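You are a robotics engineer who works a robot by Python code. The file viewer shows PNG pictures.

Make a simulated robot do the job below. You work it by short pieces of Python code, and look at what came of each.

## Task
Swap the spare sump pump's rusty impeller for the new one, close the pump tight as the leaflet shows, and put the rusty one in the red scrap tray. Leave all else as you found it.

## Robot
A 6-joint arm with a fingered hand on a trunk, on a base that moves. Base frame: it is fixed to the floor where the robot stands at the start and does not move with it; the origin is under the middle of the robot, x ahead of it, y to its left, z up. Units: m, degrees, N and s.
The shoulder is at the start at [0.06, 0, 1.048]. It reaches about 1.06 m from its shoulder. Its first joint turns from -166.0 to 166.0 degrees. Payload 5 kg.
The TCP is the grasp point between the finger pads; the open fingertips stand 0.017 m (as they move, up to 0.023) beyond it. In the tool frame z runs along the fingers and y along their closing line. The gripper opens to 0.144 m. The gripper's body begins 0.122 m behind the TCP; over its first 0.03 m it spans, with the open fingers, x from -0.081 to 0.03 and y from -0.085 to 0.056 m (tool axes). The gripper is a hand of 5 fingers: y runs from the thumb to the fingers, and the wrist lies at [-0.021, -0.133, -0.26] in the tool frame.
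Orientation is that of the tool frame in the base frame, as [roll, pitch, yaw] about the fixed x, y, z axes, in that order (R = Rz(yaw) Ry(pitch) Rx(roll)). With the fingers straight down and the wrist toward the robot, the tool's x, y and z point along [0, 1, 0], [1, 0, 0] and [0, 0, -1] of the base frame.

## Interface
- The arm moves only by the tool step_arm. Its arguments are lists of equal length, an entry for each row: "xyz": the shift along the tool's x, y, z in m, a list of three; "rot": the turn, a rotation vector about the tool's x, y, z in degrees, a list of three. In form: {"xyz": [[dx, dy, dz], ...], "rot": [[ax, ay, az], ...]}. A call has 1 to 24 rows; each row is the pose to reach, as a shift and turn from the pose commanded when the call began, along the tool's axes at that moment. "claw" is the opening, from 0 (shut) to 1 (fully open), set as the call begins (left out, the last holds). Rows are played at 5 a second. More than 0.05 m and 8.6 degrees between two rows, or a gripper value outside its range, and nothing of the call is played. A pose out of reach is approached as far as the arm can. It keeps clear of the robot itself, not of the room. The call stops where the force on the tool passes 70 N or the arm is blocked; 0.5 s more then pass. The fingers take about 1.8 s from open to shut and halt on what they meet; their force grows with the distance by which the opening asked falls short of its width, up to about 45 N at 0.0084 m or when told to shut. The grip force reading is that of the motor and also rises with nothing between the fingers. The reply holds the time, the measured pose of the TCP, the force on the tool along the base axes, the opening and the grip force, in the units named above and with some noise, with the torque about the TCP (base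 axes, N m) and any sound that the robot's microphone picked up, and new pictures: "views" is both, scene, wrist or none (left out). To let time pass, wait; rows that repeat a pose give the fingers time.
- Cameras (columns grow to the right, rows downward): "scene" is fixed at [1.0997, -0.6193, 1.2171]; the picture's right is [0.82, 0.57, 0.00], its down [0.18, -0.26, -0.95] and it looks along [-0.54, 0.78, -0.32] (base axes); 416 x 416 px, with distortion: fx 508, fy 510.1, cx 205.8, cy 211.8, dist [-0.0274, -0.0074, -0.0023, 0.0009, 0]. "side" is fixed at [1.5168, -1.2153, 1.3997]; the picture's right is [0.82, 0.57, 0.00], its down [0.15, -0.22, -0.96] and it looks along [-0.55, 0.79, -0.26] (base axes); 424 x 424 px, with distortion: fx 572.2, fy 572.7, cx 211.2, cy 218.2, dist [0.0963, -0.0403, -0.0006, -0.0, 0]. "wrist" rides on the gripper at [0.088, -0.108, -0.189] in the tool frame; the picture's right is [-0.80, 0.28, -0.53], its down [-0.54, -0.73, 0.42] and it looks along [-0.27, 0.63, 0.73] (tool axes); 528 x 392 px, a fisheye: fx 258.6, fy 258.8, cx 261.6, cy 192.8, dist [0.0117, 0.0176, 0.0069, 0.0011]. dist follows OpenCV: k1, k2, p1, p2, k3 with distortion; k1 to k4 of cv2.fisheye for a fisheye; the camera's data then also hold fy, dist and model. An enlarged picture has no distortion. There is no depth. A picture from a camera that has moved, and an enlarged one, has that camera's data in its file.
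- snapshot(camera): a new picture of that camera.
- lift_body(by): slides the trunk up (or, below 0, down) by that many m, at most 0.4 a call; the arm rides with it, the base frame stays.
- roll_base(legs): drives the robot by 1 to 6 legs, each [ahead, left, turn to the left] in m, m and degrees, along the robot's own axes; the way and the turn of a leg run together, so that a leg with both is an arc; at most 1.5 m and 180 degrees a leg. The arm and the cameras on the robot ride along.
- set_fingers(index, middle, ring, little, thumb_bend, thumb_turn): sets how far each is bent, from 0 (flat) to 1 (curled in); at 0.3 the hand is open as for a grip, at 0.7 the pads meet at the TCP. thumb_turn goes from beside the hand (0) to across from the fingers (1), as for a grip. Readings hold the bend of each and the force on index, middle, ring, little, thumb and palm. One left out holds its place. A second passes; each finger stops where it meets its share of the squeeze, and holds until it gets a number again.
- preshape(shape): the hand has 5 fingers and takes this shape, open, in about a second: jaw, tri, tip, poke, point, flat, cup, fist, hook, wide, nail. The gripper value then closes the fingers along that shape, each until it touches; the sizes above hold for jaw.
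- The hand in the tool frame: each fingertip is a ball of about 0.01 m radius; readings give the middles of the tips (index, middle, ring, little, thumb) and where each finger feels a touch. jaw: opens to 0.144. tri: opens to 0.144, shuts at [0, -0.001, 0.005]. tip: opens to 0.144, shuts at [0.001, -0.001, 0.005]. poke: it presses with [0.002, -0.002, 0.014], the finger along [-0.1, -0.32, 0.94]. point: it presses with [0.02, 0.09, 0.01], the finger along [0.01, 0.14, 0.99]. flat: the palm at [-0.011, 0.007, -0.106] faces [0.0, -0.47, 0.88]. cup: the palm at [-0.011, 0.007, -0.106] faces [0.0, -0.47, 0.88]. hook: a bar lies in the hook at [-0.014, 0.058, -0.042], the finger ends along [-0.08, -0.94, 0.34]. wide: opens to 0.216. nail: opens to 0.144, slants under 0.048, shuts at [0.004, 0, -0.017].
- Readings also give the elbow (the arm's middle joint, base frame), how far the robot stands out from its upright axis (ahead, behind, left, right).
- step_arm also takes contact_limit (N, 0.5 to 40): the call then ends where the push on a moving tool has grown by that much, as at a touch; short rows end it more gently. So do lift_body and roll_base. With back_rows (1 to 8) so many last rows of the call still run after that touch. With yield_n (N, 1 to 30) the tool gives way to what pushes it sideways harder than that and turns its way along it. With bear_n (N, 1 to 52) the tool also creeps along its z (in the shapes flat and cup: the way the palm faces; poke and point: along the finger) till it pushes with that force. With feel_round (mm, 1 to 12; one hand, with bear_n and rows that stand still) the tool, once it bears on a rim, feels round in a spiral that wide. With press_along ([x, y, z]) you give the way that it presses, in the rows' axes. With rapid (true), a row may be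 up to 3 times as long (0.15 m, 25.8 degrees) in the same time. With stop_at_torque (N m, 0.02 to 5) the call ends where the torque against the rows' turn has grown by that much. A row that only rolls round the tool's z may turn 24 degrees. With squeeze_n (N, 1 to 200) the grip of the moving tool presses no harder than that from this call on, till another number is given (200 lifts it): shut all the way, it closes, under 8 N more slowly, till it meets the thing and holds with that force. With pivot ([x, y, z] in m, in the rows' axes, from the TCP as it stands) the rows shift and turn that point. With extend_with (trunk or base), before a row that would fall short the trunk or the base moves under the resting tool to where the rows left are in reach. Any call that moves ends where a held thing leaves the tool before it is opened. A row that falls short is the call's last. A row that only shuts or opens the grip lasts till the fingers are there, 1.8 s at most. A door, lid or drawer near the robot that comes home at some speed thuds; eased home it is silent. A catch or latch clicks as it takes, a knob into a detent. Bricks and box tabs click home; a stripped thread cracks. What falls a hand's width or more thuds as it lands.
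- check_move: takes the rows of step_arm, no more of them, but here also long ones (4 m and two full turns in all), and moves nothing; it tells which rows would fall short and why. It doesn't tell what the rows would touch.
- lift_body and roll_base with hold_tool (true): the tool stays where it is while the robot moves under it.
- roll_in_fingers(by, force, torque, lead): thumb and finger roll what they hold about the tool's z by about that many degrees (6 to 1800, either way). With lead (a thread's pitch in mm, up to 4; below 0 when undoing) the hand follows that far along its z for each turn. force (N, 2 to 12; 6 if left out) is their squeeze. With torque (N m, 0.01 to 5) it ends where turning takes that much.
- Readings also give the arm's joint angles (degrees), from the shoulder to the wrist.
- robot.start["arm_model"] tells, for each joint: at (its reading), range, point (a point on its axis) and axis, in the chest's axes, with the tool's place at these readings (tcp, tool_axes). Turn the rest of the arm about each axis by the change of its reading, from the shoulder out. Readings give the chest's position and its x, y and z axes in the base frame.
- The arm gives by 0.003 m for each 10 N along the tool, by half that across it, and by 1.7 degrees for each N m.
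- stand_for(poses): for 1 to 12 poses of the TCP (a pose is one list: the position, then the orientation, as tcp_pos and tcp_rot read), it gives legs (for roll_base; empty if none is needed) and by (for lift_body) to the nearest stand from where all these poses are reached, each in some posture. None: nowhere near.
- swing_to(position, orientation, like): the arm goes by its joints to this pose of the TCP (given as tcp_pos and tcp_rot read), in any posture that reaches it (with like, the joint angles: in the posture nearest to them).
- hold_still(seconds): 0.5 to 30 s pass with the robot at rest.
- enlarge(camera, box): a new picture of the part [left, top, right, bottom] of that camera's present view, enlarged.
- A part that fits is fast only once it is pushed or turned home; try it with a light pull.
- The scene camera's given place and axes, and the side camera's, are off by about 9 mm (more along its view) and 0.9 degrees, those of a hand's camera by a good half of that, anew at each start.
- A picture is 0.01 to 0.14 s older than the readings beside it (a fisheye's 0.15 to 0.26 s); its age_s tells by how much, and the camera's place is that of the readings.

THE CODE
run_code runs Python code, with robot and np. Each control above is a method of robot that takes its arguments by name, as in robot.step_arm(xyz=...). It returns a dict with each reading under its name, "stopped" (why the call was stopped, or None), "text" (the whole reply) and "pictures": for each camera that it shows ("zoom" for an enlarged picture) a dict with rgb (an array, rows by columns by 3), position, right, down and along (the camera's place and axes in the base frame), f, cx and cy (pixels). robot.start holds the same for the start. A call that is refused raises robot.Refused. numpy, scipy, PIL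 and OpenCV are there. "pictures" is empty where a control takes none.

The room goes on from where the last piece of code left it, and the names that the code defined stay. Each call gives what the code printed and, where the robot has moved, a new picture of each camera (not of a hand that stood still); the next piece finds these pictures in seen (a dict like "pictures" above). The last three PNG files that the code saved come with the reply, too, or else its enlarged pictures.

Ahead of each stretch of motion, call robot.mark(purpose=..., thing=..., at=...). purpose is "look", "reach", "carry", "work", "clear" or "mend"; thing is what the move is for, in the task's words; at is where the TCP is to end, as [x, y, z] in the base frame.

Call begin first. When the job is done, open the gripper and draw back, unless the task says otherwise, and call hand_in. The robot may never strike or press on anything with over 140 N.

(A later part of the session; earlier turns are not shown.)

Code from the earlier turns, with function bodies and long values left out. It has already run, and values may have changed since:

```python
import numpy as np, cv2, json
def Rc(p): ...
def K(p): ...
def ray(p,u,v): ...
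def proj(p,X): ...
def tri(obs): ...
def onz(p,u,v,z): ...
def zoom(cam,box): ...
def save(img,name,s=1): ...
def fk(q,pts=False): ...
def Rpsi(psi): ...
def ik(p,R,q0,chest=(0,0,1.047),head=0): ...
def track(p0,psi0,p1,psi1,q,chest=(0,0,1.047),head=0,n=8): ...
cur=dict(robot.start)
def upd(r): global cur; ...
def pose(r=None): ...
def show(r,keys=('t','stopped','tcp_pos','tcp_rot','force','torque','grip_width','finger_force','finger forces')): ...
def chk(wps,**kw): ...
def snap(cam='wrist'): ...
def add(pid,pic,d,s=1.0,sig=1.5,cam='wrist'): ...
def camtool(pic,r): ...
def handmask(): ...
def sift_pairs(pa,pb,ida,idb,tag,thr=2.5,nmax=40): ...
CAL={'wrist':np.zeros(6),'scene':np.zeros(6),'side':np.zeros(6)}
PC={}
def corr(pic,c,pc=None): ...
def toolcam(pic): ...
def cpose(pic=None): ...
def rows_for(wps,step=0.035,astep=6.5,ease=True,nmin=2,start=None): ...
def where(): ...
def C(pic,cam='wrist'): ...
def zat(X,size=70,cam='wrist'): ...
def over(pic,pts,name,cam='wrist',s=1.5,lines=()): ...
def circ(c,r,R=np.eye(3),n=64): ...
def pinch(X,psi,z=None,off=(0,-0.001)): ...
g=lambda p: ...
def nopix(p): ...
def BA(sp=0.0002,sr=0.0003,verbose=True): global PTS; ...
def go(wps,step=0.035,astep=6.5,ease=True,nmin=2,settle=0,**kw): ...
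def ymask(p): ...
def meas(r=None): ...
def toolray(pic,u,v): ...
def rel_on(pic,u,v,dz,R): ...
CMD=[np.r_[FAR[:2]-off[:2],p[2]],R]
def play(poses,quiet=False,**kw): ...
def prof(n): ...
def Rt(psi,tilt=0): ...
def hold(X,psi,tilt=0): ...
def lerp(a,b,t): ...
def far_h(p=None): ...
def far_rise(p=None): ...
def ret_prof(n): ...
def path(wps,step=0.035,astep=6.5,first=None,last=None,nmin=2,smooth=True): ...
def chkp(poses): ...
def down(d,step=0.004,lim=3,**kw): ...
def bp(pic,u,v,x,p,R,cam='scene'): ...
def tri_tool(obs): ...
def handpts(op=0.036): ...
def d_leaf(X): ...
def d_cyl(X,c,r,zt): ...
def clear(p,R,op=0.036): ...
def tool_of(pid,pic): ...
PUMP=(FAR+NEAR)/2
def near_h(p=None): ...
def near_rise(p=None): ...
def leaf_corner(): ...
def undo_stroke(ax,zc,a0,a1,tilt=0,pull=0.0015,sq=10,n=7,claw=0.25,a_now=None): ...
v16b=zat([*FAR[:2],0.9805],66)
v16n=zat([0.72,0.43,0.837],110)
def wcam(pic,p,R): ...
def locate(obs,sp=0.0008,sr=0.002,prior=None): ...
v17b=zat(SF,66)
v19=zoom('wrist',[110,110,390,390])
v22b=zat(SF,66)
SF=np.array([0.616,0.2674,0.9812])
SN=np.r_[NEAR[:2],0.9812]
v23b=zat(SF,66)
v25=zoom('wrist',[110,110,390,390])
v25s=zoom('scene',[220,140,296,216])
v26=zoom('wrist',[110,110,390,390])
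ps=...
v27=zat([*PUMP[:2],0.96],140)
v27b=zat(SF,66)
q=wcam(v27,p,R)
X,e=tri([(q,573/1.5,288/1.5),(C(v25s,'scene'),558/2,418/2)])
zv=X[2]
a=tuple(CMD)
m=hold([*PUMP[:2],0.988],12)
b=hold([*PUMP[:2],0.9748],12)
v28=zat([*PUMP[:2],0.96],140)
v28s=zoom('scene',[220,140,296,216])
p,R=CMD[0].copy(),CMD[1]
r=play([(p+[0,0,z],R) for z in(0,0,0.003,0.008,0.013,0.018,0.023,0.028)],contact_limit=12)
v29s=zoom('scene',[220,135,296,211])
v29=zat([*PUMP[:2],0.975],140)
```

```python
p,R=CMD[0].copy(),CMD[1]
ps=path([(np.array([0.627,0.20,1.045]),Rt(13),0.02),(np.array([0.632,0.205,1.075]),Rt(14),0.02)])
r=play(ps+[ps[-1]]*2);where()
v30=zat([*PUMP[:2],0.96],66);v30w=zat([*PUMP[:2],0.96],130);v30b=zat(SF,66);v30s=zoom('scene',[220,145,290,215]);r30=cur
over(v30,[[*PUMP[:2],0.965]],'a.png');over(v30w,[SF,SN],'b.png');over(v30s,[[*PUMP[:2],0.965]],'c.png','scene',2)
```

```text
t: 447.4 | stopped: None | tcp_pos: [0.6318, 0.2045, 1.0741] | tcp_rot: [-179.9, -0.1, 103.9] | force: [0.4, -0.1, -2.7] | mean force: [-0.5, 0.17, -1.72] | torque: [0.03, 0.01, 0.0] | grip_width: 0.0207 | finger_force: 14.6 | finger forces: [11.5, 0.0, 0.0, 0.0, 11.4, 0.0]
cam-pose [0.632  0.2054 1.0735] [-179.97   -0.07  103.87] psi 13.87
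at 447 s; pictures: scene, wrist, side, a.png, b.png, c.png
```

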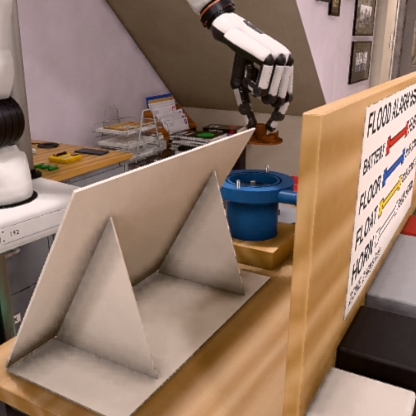

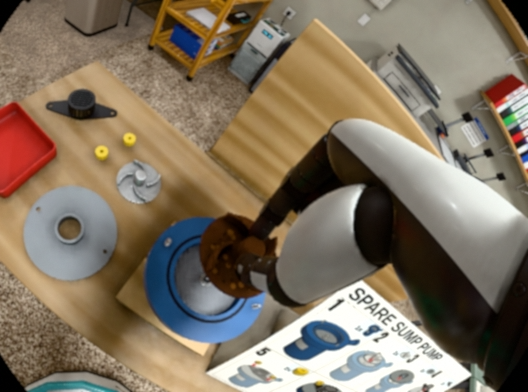

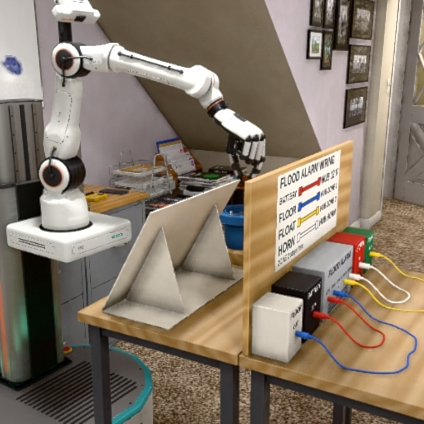

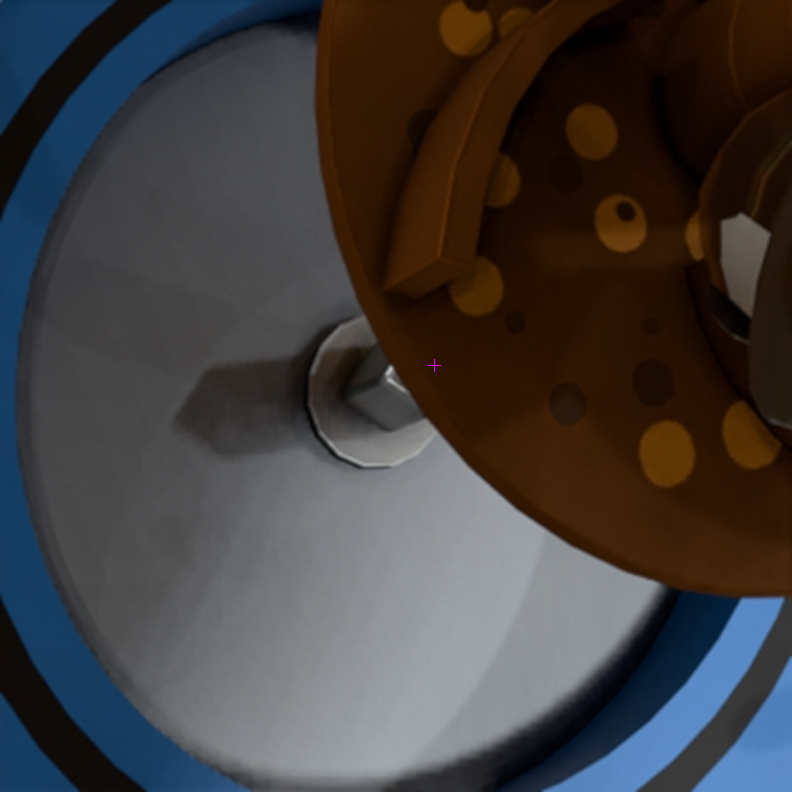

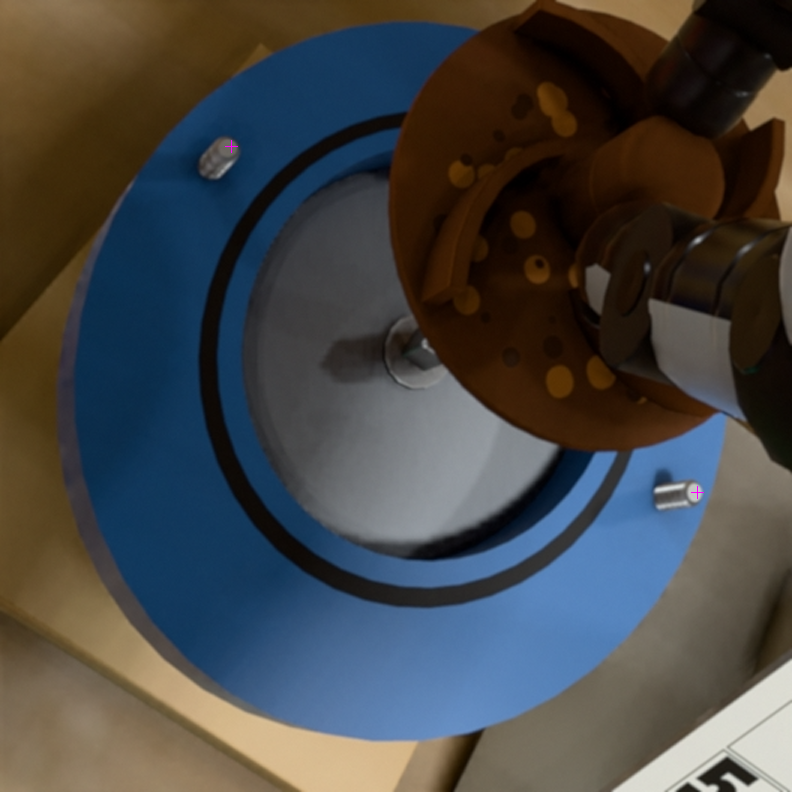

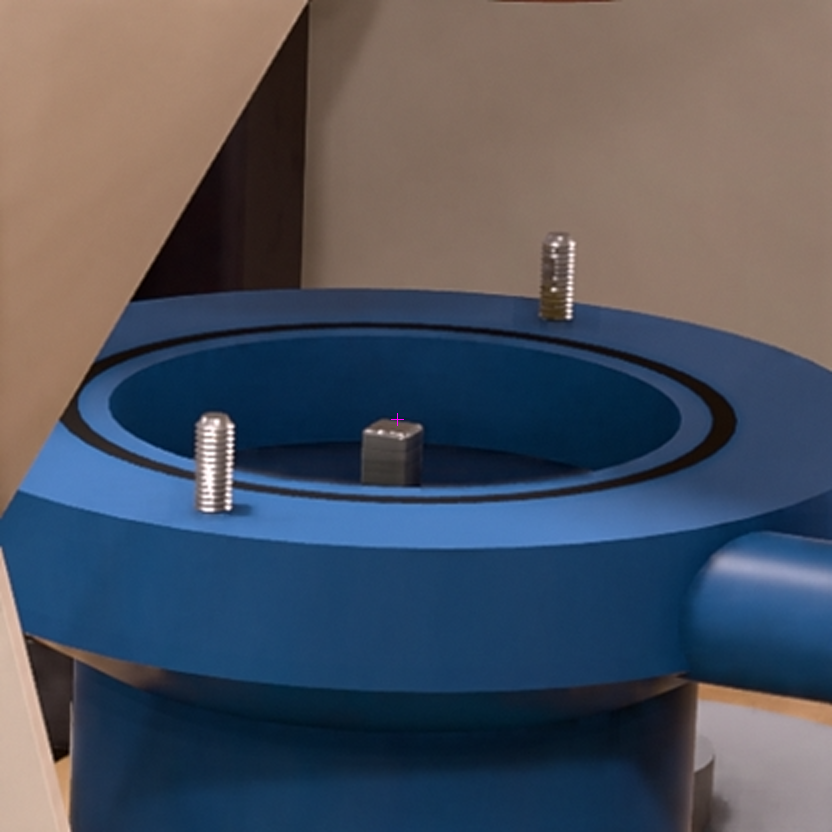

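```python
v30n=zat(SN,66);v30i=zat(PTS['hub']-[0,0,0.015],66);v30c=zoom('wrist',[10,175,130,295])
TR=np.array([0.557,0.595])
ps=path([(np.array([0.61,0.36,1.06]),Rt(24)),(np.array([0.565,0.56,0.97]),Rt(36)),(np.r_[TR,0.91],Rt(38)),(np.r_[TR,0.868],Rt(38),0.024)])
chkp(ps)
r=play(ps);print(meas()[0]-CMD[0])
r=down(0.022,step=0.0035,lim=3);where();print(r['fingertips'],CMD[0])
v31=zoom('wrist',[110,110,390,390]);over(v31,[],'a.png');over(v30i,[PTS[k] for k in('hub','A','B','D')],'b.png');over(v30n,[SN],'c.png')
```

```text
every row is in reach
t: 451.8 | stopped: None | tcp_pos: [0.5566, 0.5975, 0.8675] | tcp_rot: [-179.9, -0.2, 127.9] | force: [-0.3, 0.4, -1.8] | mean force: None | torque: [-0.02, -0.03, 0.0] | grip_width: 0.0198 | finger_force: 15.1 | finger forces: [12.2, 0.0, 0.1, 0.1, 12.1, 0.0]
[-0.0009  0.0018 -0.0005]
t: 453.4 | stopped: stopped in row 6: the force on the tool changed by as much as was asked; the commanded pose now lies on the row's line, as far along as the tool got | tcp_pos: [0.5573, 0.5949, 0.8572] | tcp_rot: [-180.0, -0.2, 127.9] | force: [-0.5, 0.5, -1.0] | mean force: None | torque: [0.06, -0.03, -0.02] | grip_width: 0.0198 | finger_force: 15.3 | finger forces: [12.3, 0.0, 0.0, 0.1, 12.1, 0.0]
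cam-pose [0.5585 0.5955 0.8576] [179.87  -0.11 128.02] psi 38.02
[[0.0006, 0.0184, 0.0056], [-0.0117, -0.0028, -0.0841], [-0.0356, -0.0059, -0.093], [-0.0533, -0.0081, -0.1009], [-0.0003, -0.0175, 0.0038]] [0.5579 0.5952 0.8574]
at 453 s; pictures: scene, wrist, side, a.png, b.png, c.png
```

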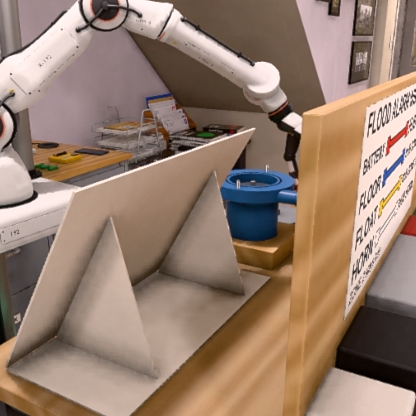

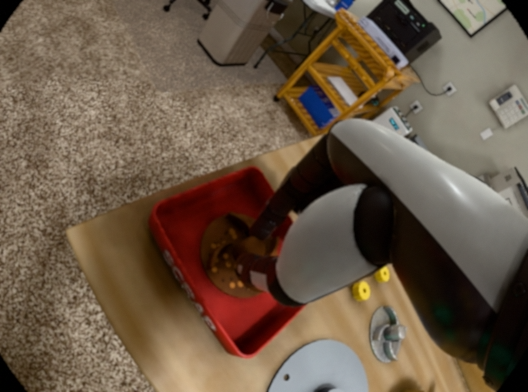

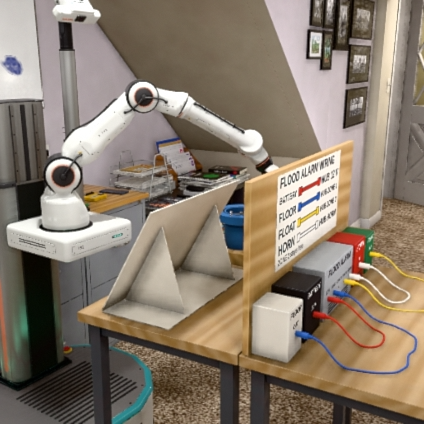

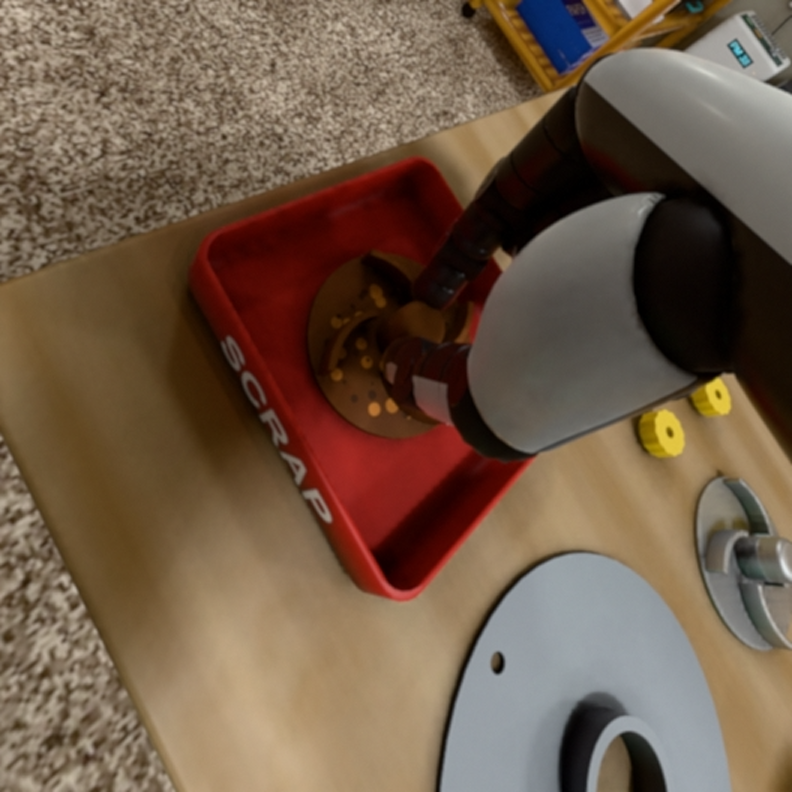

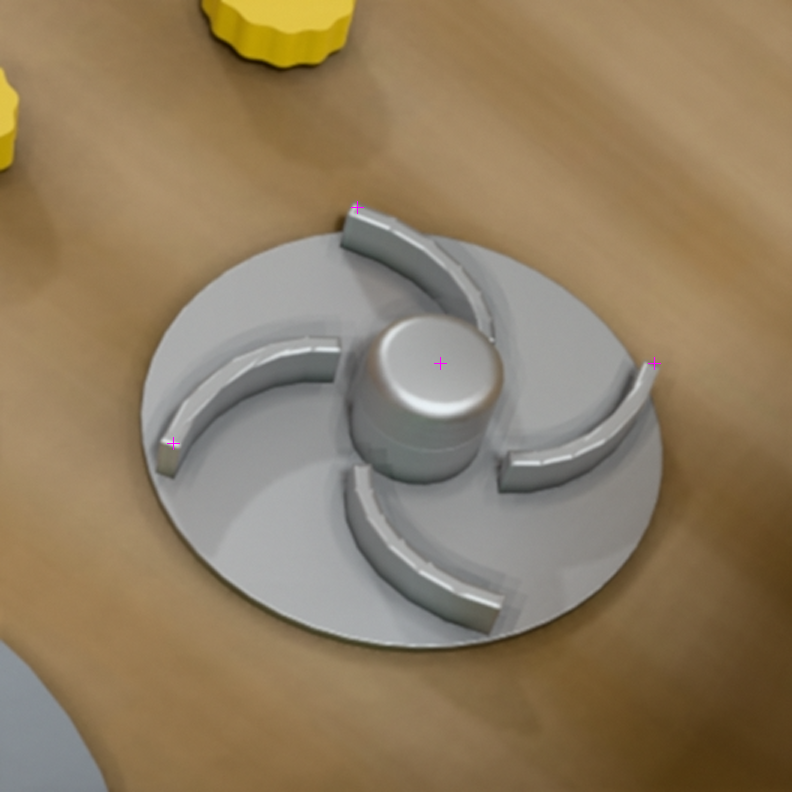

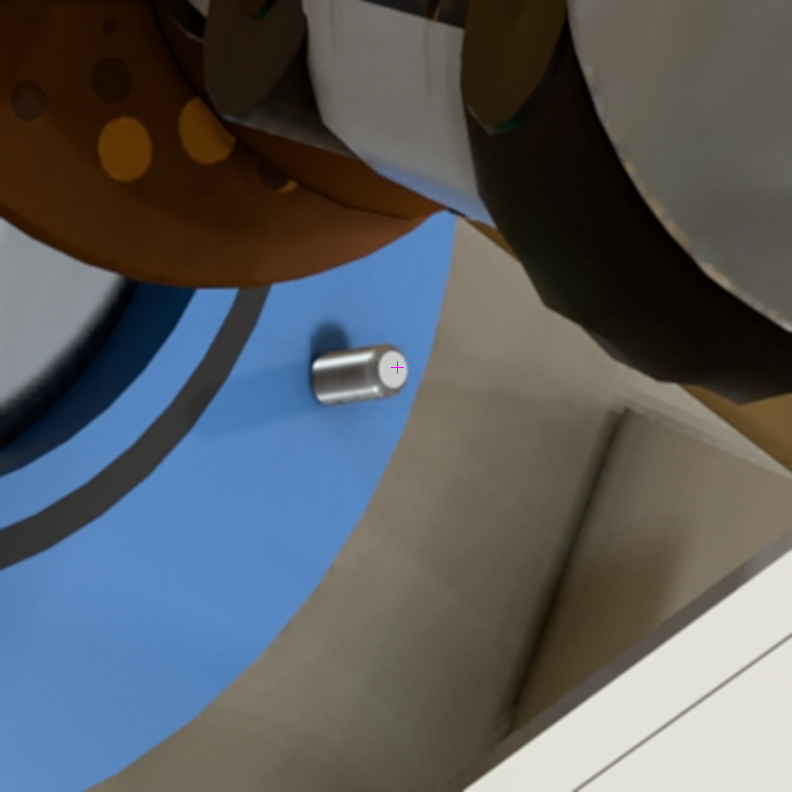

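```python
v31i=zat(PTS['hub']-[0,0,0.015],90)
over(v30b,[SF,PTS['blockC']],'a.png')
v31s=zoom('scene',[220,145,290,215])
save(v31s['rgb'][190:260,160:230],'b.png',10)
save(v30['rgb'][200:320,190:310],'c.png',6)
```

```text
at 453 s; pictures: a.png, b.png, c.png
```

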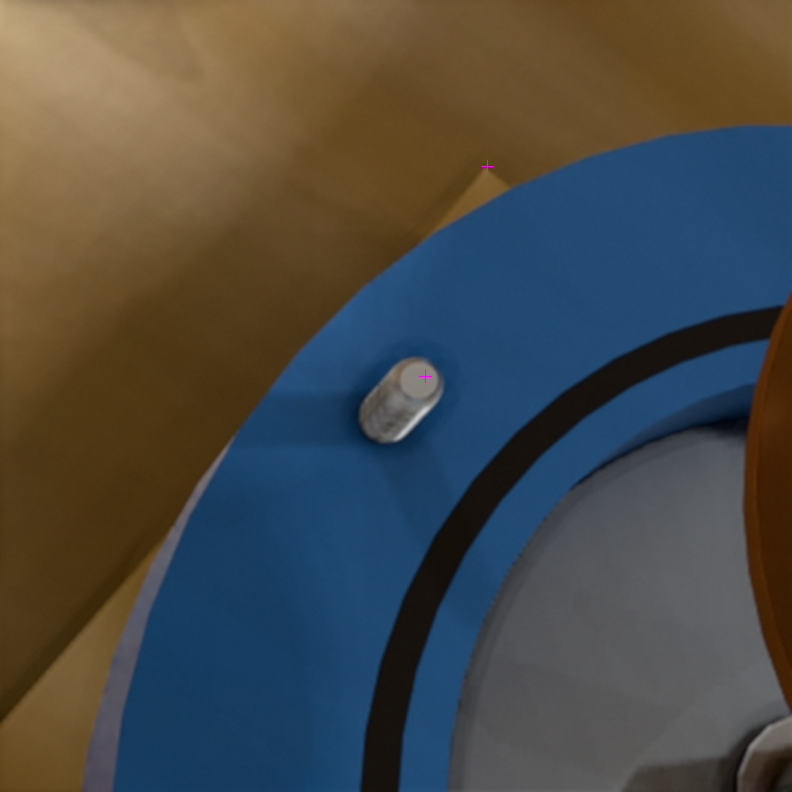

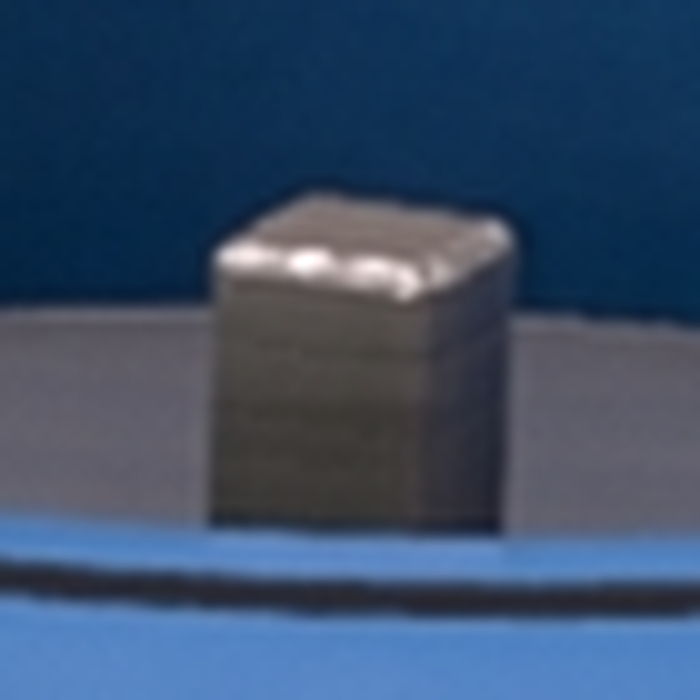

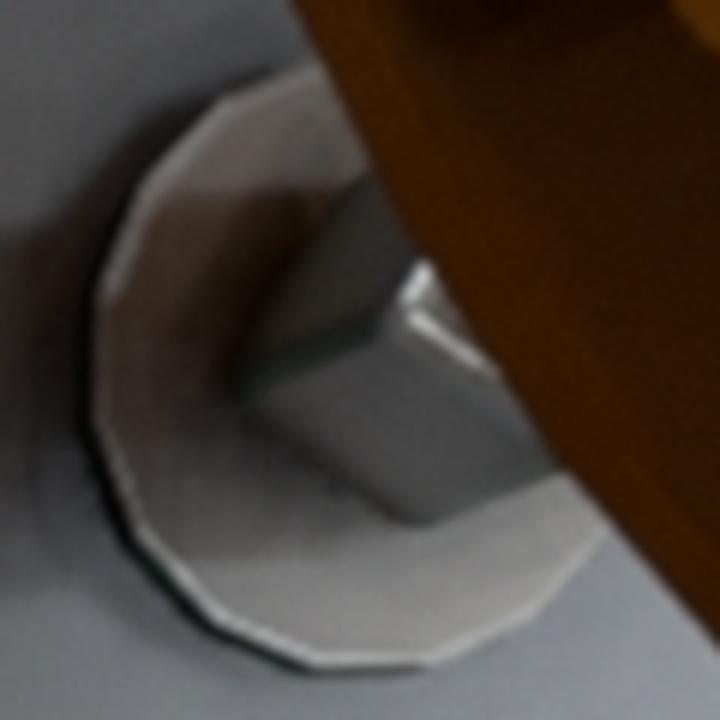

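```python
add(30,v30b,dict(studF=(419,380),blockC=(486,168)),1.5,1)
add(30,v30n,dict(studN=(392,369)),1.5,1)
add(30,v30i,dict(A=(356,206),B=(650,365),D=(170,442),hub=(440,366)),1.5,2)
add(27,v27b,dict(studF=(406,393)),1.5,1)
add(27,v27,dict(rA=(357,164),rB=(573,288),rD=(249,427)),1.5,1.5)
add(22,v22b,dict(studF=(430,371),blockC=(368,181)),1.5,1)
add(17,v17b,dict(studF=(410,383),blockC=(321,190)),1.5,1)
add(23,v23b,dict(studF=(404,375),blockC=(303,201)),1.5,1)
add(16,v16b,dict(studF=(425,402),blockC=(417,196)),1.5,1)
add(16,v16n,dict(A=(503,440),B=(681,514),D=(417,578),nutA=(249,396),nutB=(443,316)),1.5,1.5)
add(19,v19,dict(nutA=(461,688),nutB=(581,607)),1.5,1)
add(25,v25,dict(nutA=(450,80),nutB=(504,53)),1.5,1)
add(31,v31,dict(nutA=(670,433),nutB=(717,396)),1.5,1)
add('s',v30s,dict(studF=(558,236),studN=(214.5,416)),2,1,cam='scene')
STALE={1,2,16,10}
BA(sp=0.0008,sr=0.001)
q=corr(v27,CAL['wrist'],PC[27]);cen=(PTS['studF']+PTS['studN'])/2;print('centre',cen,np.linalg.norm(PTS['studF']-PTS['studN']),np.degrees(np.arctan2(*(PTS['studF']-PTS['studN'])[[1,0]])))
for z in(0.9625,0.964):
  for u,v in((357,164),(573,288),(249,427)):
    Y=onz(q,u/1.5,v/1.5,z)-np.r_[cen[:2],0];print(Y,np.hypot(*Y[:2]).round(4),np.degrees(np.arctan2(Y[1],Y[0])).round(1))
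d=PTS['B']-PTS['D'];print('new B-D',np.degrees(np.arctan2(d[1],d[0])),np.linalg.norm(d),(PTS['B']+PTS['D'])/2)
d=onz(q,573/1.5,288/1.5,0.9635)-onz(q,249/1.5,427/1.5,0.9635);print('rusty B-D',np.degrees(np.arctan2(d[1],d[0])),np.linalg.norm(d))
q=corr(v30,CAL['wrist'],PC[30]);d=onz(q,258.3,287,0.949)-onz(q,230.5,267,0.949);print('shaft',np.degrees(np.arctan2(d[1],d[0])),np.linalg.norm(d))
```

```text
cost 31.728649209105754 1121
wrist [ 0.0059  0.0003  0.002   0.0036 -0.0068 -0.0015] [0.0009 0.001  0.0014 0.0035 0.003  0.0017]
scene [-0.0079  0.0008 -0.0013 -0.0006 -0.0087 -0.0015]
0 [ 0.0001 -0.0001 -0.0003 -0.0007 -0.0008 -0.    ]
1 [-0.0014  0.0006  0.0011  0.0002  0.0009 -0.0016]
10 [ 0.0001  0.0001 -0.0007 -0.0008  0.0004  0.0016]
16 [ 0.0006 -0.0014 -0.0016  0.0043  0.0006  0.0019]
17 [-0.      0.0002  0.     -0.0001  0.     -0.    ]
19 [ 0.0003  0.0004 -0.0004 -0.0002  0.0001 -0.0001]
2 [-0.0015 -0.0011  0.0002  0.001  -0.0002 -0.0007]
22 [-0.0005  0.0009 -0.0002 -0.0003 -0.0003 -0.0001]
23 [0.0008 0.0006 0.0001 0.0001 0.0003 0.    ]
25 [ 0.0001 -0.0001 -0.      0.0001  0.      0.    ]
27 [ 0.0002 -0.0006  0.0001  0.0002  0.0001  0.    ]
3 [-0.0003  0.      0.0007  0.0006  0.0005 -0.    ]
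30 [ 0.0001 -0.0003 -0.      0.0001  0.0001  0.    ]
31 [-0.0008 -0.0001  0.0003  0.0001 -0.0004  0.0001]
A [0.7311 0.4273 0.8358] [0.0019 0.0015 0.003 ] [0.4 0.4 0.3 1.1 0.4 0. ]
B [0.7493 0.3728 0.8362] [0.0019 0.0012 0.0028] [0.3 0.5 0.2 0.4 0.5 0.2]
D [0.6765 0.4088 0.8341] [0.0015 0.0013 0.0028] [0.7 0.7 0.4 0.1 0.6 0.2]
blockC [0.6952 0.2881 0.8564] [0.0014 0.0007 0.0023] [0.3 0.2 0.2 0.2 0.2 0.1 0.3 0.1]
far [0.6156 0.2677 0.9891] [0.0007 0.0007 0.0008] [0.5 0.2 0.3 0.5 0.3 0.2 0.3]
hub [0.7127 0.3903 0.8502] [0.0021 0.0014 0.0034] [0.4 0.6 0.1 0.7]
leafBL [0.5344 0.0798 0.8267] [0.0015 0.0015 0.0024] [0.5 0.2 0.3]
leafTL [0.6816 0.0942 1.0865] [0.0014 0.0013 0.0014] [1.1 0.3]
near [0.6301 0.1327 0.9891] [0.0008 0.0007 0.0008] [0.5 0.8 0.1 0.1 0.2 0.2 0.  0.3]
nutA [0.6904 0.4785 0.8385] [0.0013 0.0008 0.0016] [0.2 0.2 0.2 0.4 0.8]
nutB [0.7537 0.4704 0.8382] [0.0016 0.0009 0.0018] [0.2 0.3 0.2 0.4]
str [0.622  0.2008 1.0023] [0.0008 0.0008 0.0008] [2.5 1.4 0.8 1.  0.6]
studF [0.6156 0.2677 0.9814] [0.0007 0.0007 0.0007] [0.1 0.1 0.1 0.1 0.  0.3 0.  0.7]
studN [0.6301 0.133  0.9812] [0.0008 0.0008 0.0008] [0.1 0.2]
tablefar [0.8357 0.7146 0.8255] [0.0046 0.0068 0.0053] [0.  0.5 0.2]
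tool/world res [ 0.4  0.3 -0.  -0.6  0.4  0.9 -2.9 -0.4]
centre [0.6228 0.2004 0.9813] 0.13549060407423805 96.15960327042694
[0.0226 0.0351 0.9625] 0.0418 57.2
[ 0.0364 -0.0209  0.9625] 0.042 -29.8
[-0.0349  0.0193  0.9625] 0.0399 151.0
[0.0217 0.0353 0.964 ] 0.0414 58.4
[ 0.0354 -0.0204  0.964 ] 0.0409 -29.9
[-0.0355  0.0195  0.964 ] 0.0405 151.1
new B-D -26.32513530853526 0.08123776746384188 [0.7129 0.3908 0.8351]
rusty B-D -29.390300830912544 0.08150685735545837
shaft -83.66996288609856 0.006275045537448088
at 453 s; pictures: none, as the robot has not moved
```

```python
SF=PTS['studF'].copy();SN=PTS['studN'].copy();FAR=PTS['far'].copy();NEAR=PTS['near'].copy();PUMP=(SF+SN)/2
HUB=np.array([0.7128,0.3905,0.8515])
robot.mark(purpose='clear',thing='rusty impeller',at=[0.558,0.595,0.9])
p,R=CMD[0].copy(),CMD[1]
r=play([(p-[0,0,0.0012],R)])
p=CMD[0].copy()
r=play([(p,R),(p+[0,0,0.003],R),(p+[0,0,0.018],R),(p+[0,0,0.04],R)],claw=0.27)
v32=zoom('wrist',[110,110,390,390])
robot.mark(purpose='reach',thing='new impeller',at=[0.713,0.39,0.852])
ps=path([(np.array([0.60,0.54,0.925]),Rt(32)),(np.array([0.70,0.405,0.915]),Rt(17)),(*hold([*HUB[:2],0.872],15),0.016)])
chkp(ps)
r=play(ps+[ps[-1]]*2);where()
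v33=zat(HUB-[0,0,0.015],120)
over(v32,[],'b.png');over(v33,[HUB]+[PTS[k] for k in 'ABD'],'a.png');print(CMD[0],meas()[0])
```

```text
t: 454.0 | stopped: None | tcp_pos: [0.5578, 0.5946, 0.857] | tcp_rot: [-180.0, -0.2, 127.9] | force: [-0.2, 0.4, -0.7] | mean force: None | torque: [0.03, -0.05, 0.0] | grip_width: 0.0198 | finger_force: 14.4 | finger forces: [12.5, 0.0, 0.0, 0.0, 12.3, 0.0]
t: 456.1 | stopped: None | tcp_pos: [0.556, 0.5943, 0.8959] | tcp_rot: [-179.9, -0.2, 127.9] | force: [-0.5, -0.1, -0.9] | mean force: None | torque: [0.02, 0.01, -0.04] | grip_width: 0.04 | finger_force: 0.2 | finger forces: [0.0, 0.0, 0.0, 0.1, 0.0, 0.1]
every row is in reach
t: 458.8 | stopped: None | tcp_pos: [0.7124, 0.3905, 0.8741] | tcp_rot: [-179.8, 0.2, 104.8] | force: [0.1, 0.4, 0.1] | mean force: [-0.39, -0.34, -0.56] | torque: [0.01, -0.01, 0.02] | grip_width: 0.04 | finger_force: 0.1 | finger forces: [0.0, 0.0, 0.0, 0.0, 0.0, 0.1]
cam-pose [0.7125 0.3894 0.8757] [-179.96    0.06  104.88] psi 14.88
[0.7141 0.3904 0.877 ] [0.7124 0.39   0.8749]
at 459 s; pictures: scene, wrist, side, b.png, a.png
```

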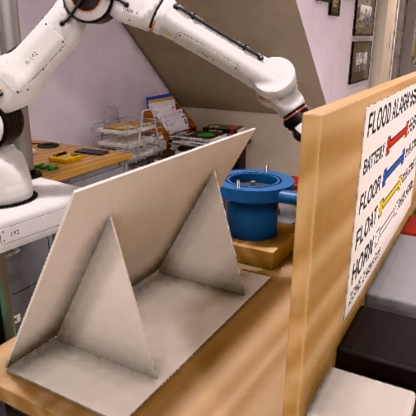

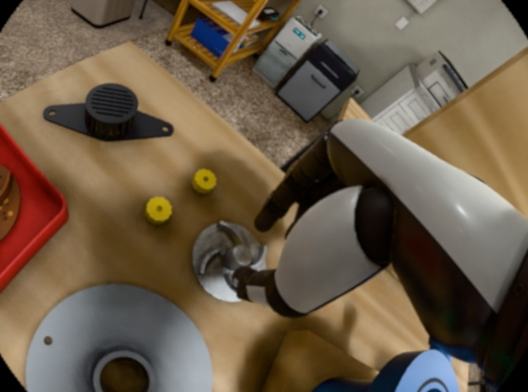

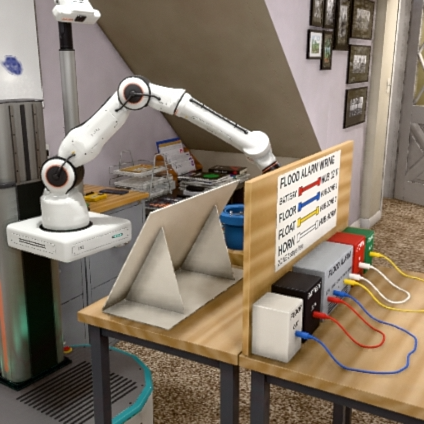

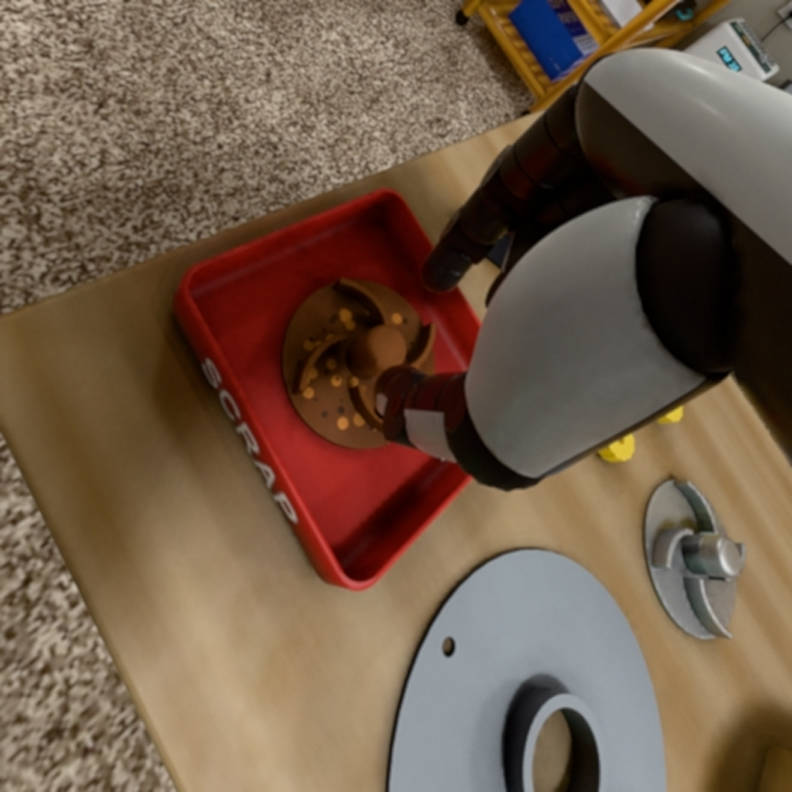

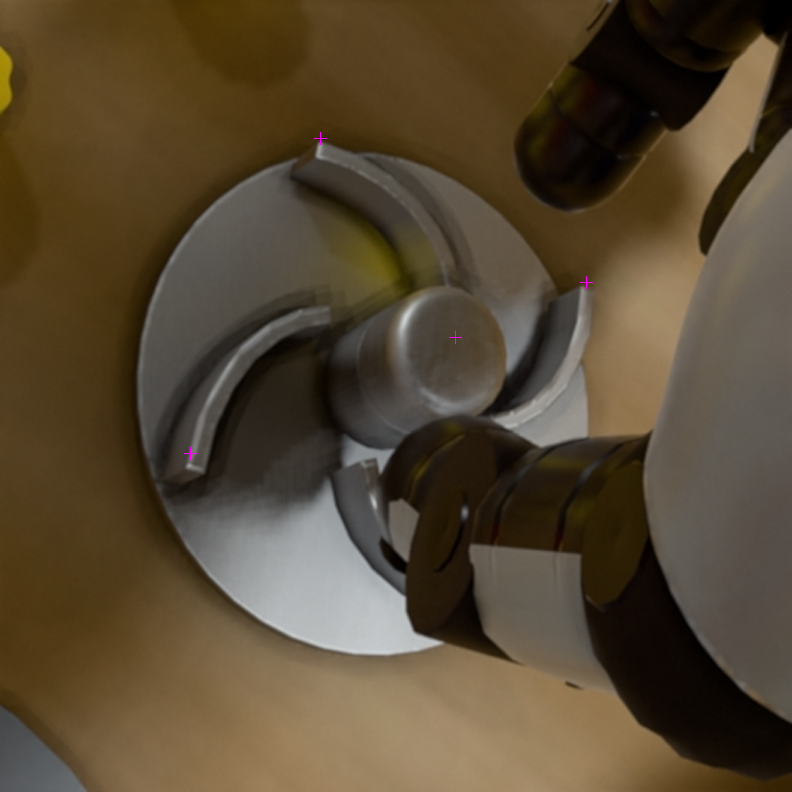

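```python
v33a=zat(PTS['nutA'],66);v33b=zat(PTS['nutB'],66);v33s=zoom('wrist',[35,55,185,205]);v33c=zoom('wrist',[20,200,212,392]);r33=cur
p,R=locate([(v33,PTS['A'],326,147,2),(v33,PTS['B'],586,289,2),(v33,PTS['D'],196,466,2),(v33,HUB,453,348,2)],sp=0.0015)
print(p);CMD[0],CMD[1]=p,R
a=tuple(CMD);m=hold([*HUB[:2],0.860],15);b=hold([*HUB[:2],0.8468],15)
r=play([lerp(a,m,.5),m]+[lerp(m,b,t) for t in np.linspace(0,1,4)[1:]],contact_limit=3);where()
if not r['stopped']:
    r=play([tuple(CMD)]*3,claw=0,squeeze_n=15);print(r['fingertips']);where()
v34=zat(HUB-[0,0,0.015],120)
over(v34,[HUB]+[PTS[k] for k in 'ABD'],'a.png');over(v33a,[PTS['nutA']],'b.png');over(v33b,[PTS['nutB']],'c.png')
```

```text
locate dp [0.0007 0.0011 0.0014] dr [-0.    0.   -0.01] res [-1.2  0.3  0.8  0.4 -1.  -0.7  1.5 -0.3]
[0.7132 0.3911 0.8763]
t: 460.2 | stopped: None | tcp_pos: [0.7142, 0.3888, 0.8521] | tcp_rot: [-179.8, 0.2, 104.9] | force: [-0.7, -0.7, -0.3] | mean force: None | torque: [-0.02, 0.0, 0.01] | grip_width: 0.04 | finger_force: 0.0 | finger forces: [0.0, 0.0, 0.0, 0.1, 0.0, 0.0]
cam-pose [0.7139 0.3886 0.8517] [-179.94    0.1   104.91] psi 14.91
t: 462.3 | stopped: None | tcp_pos: [0.7142, 0.3888, 0.8524] | tcp_rot: [-179.9, 0.2, 104.9] | force: [-0.5, -0.5, 0.5] | mean force: [0.09, -0.2, 0.31] | torque: [0.0, -0.04, -0.01] | grip_width: 0.018 | finger_force: 7.2 | finger forces: [5.9, 0.0, 0.1, 0.0, 5.9, 0.0]
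[[0.0018, 0.0164, 0.0059], [-0.0116, -0.0032, -0.0791], [-0.0352, -0.0095, -0.0898], [-0.0513, -0.0093, -0.0979], [-0.0001, -0.0221, 0.0038]]
cam-pose [0.7139 0.3886 0.852 ] [179.98   0.12 104.87] psi 14.87
at 462 s; pictures: scene, wrist, side, a.png, b.png, c.png
```

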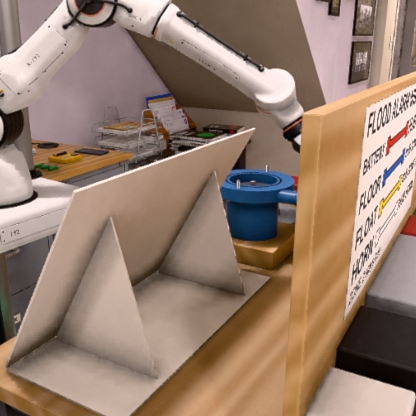

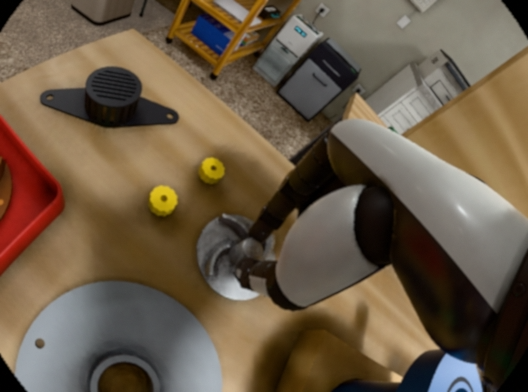

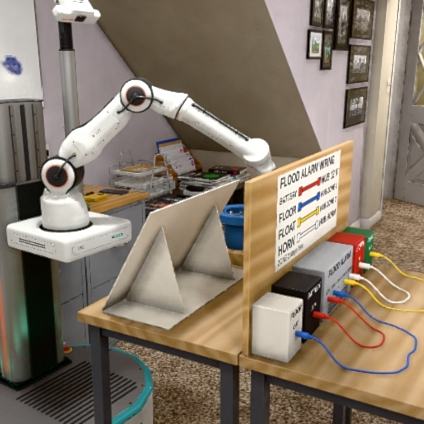

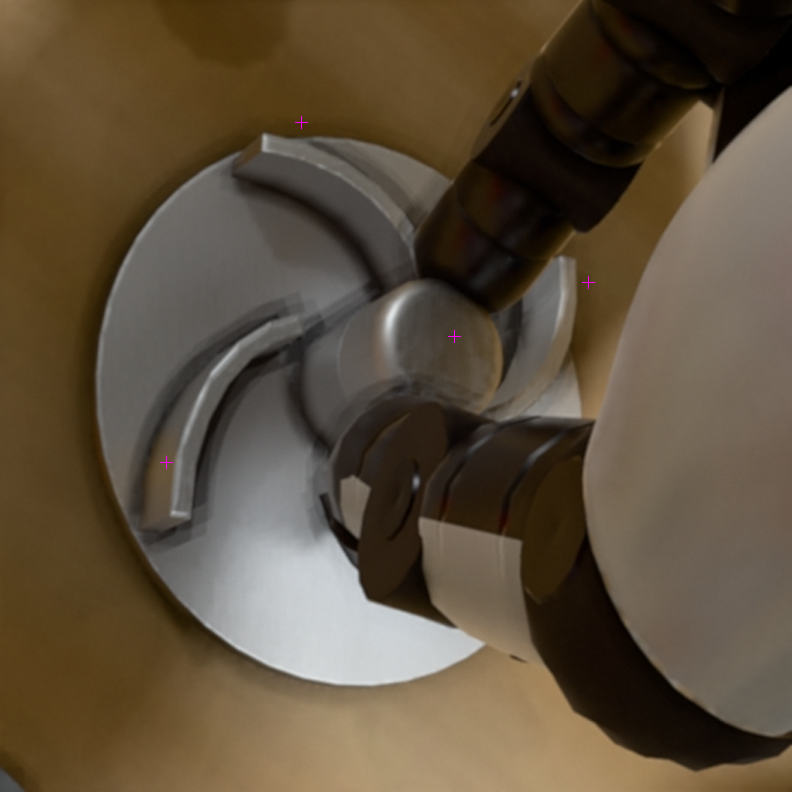

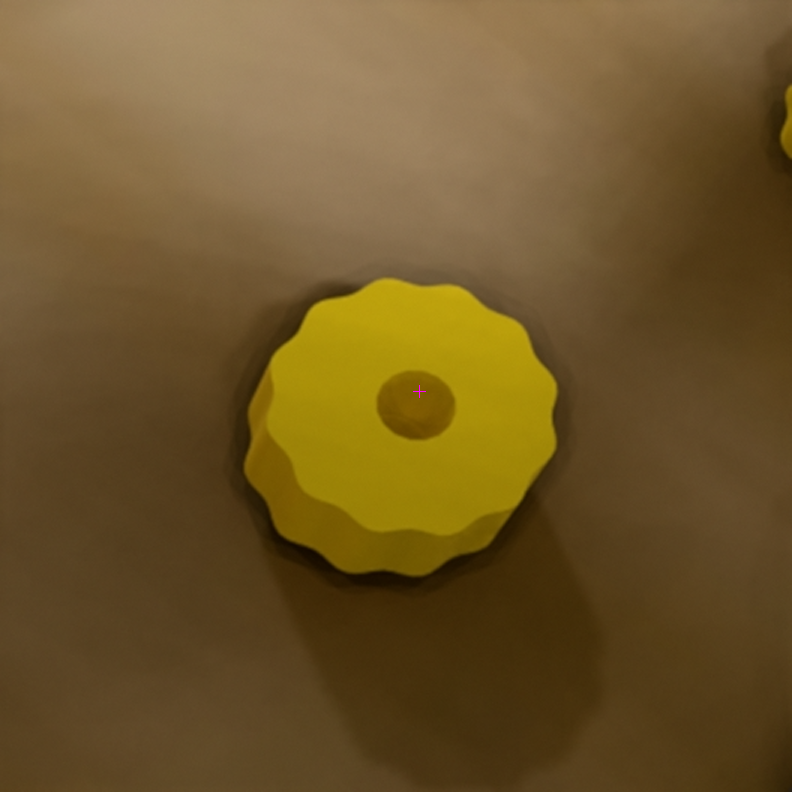

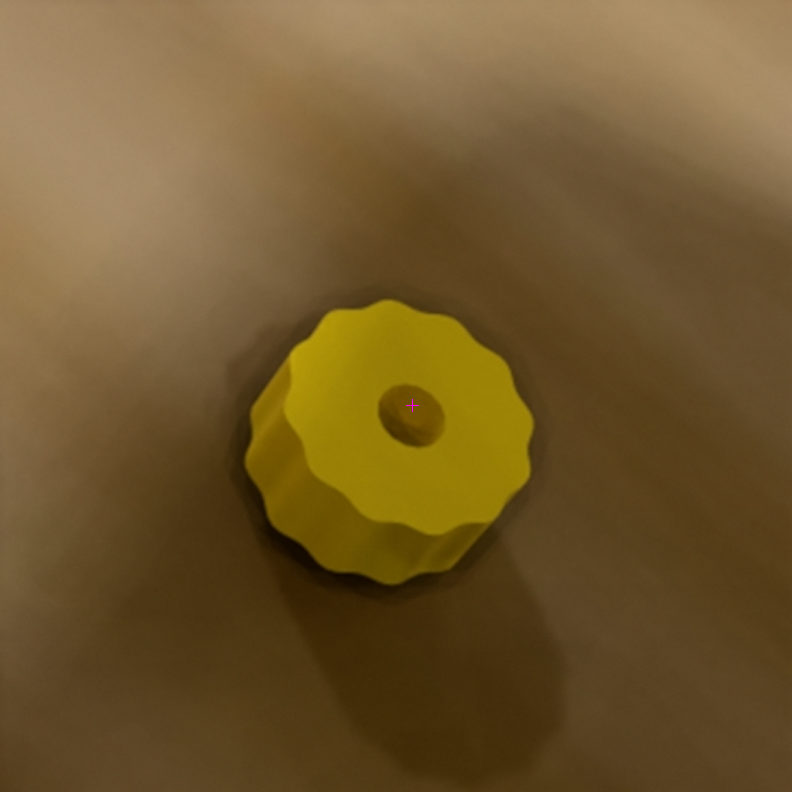

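```python
robot.mark(purpose='carry',thing='new impeller',at=[0.623,0.2,0.98])
p,R=CMD[0].copy(),CMD[1]
ps=[(p,R)]+path([(p+[0,0,0.02],R,0.012),(np.array([0.705,0.37,0.99]),Rt(12)),(np.array([0.675,0.30,1.04]),Rt(8)),hold([*PUMP[:2],1.035],3),(*hold([*PUMP[:2],1.003],3),0.015)],step=0.03)
chkp(ps)
r=play(ps+[ps[-1]]*3);print(r['fingertips']);where()
v35=zat([*PUMP[:2],0.975],140);v35b=zat(SF,66);v35s=zoom('scene',[220,135,296,211]);v35i=zat([*PUMP[:2],0.988],100)
over(v35,[SF],'a.png');over(v35s,[[*PUMP[:2],0.9635]],'c.png','scene',2);over(v35b,[SF],'b.png');print(CMD[0],meas()[0])
```

```text
every row is in reach
t: 466.5 | stopped: None | tcp_pos: [0.6229, 0.1984, 1.0082] | tcp_rot: [-179.7, 0.1, 93.4] | force: [-0.1, -0.1, -2.8] | mean force: [0.16, -0.17, -2.21] | torque: [-0.01, -0.01, 0.03] | grip_width: 0.0152 | finger_force: 14.8 | finger forces: [12.8, 0.1, 0.0, 0.0, 12.7, 0.1]
[[0.001, 0.0153, 0.0065], [-0.0113, -0.0035, -0.0835], [-0.0355, -0.0055, -0.0931], [-0.0526, -0.0072, -0.1004], [0.0001, -0.0199, 0.0041]]
cam-pose [0.6235 0.1979 1.0082] [-179.8    -0.03   93.33] psi 3.33
[0.6241 0.2    1.008 ] [0.6232 0.1982 1.0082]
at 467 s; pictures: scene, wrist, side, a.png, c.png, b.png
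```

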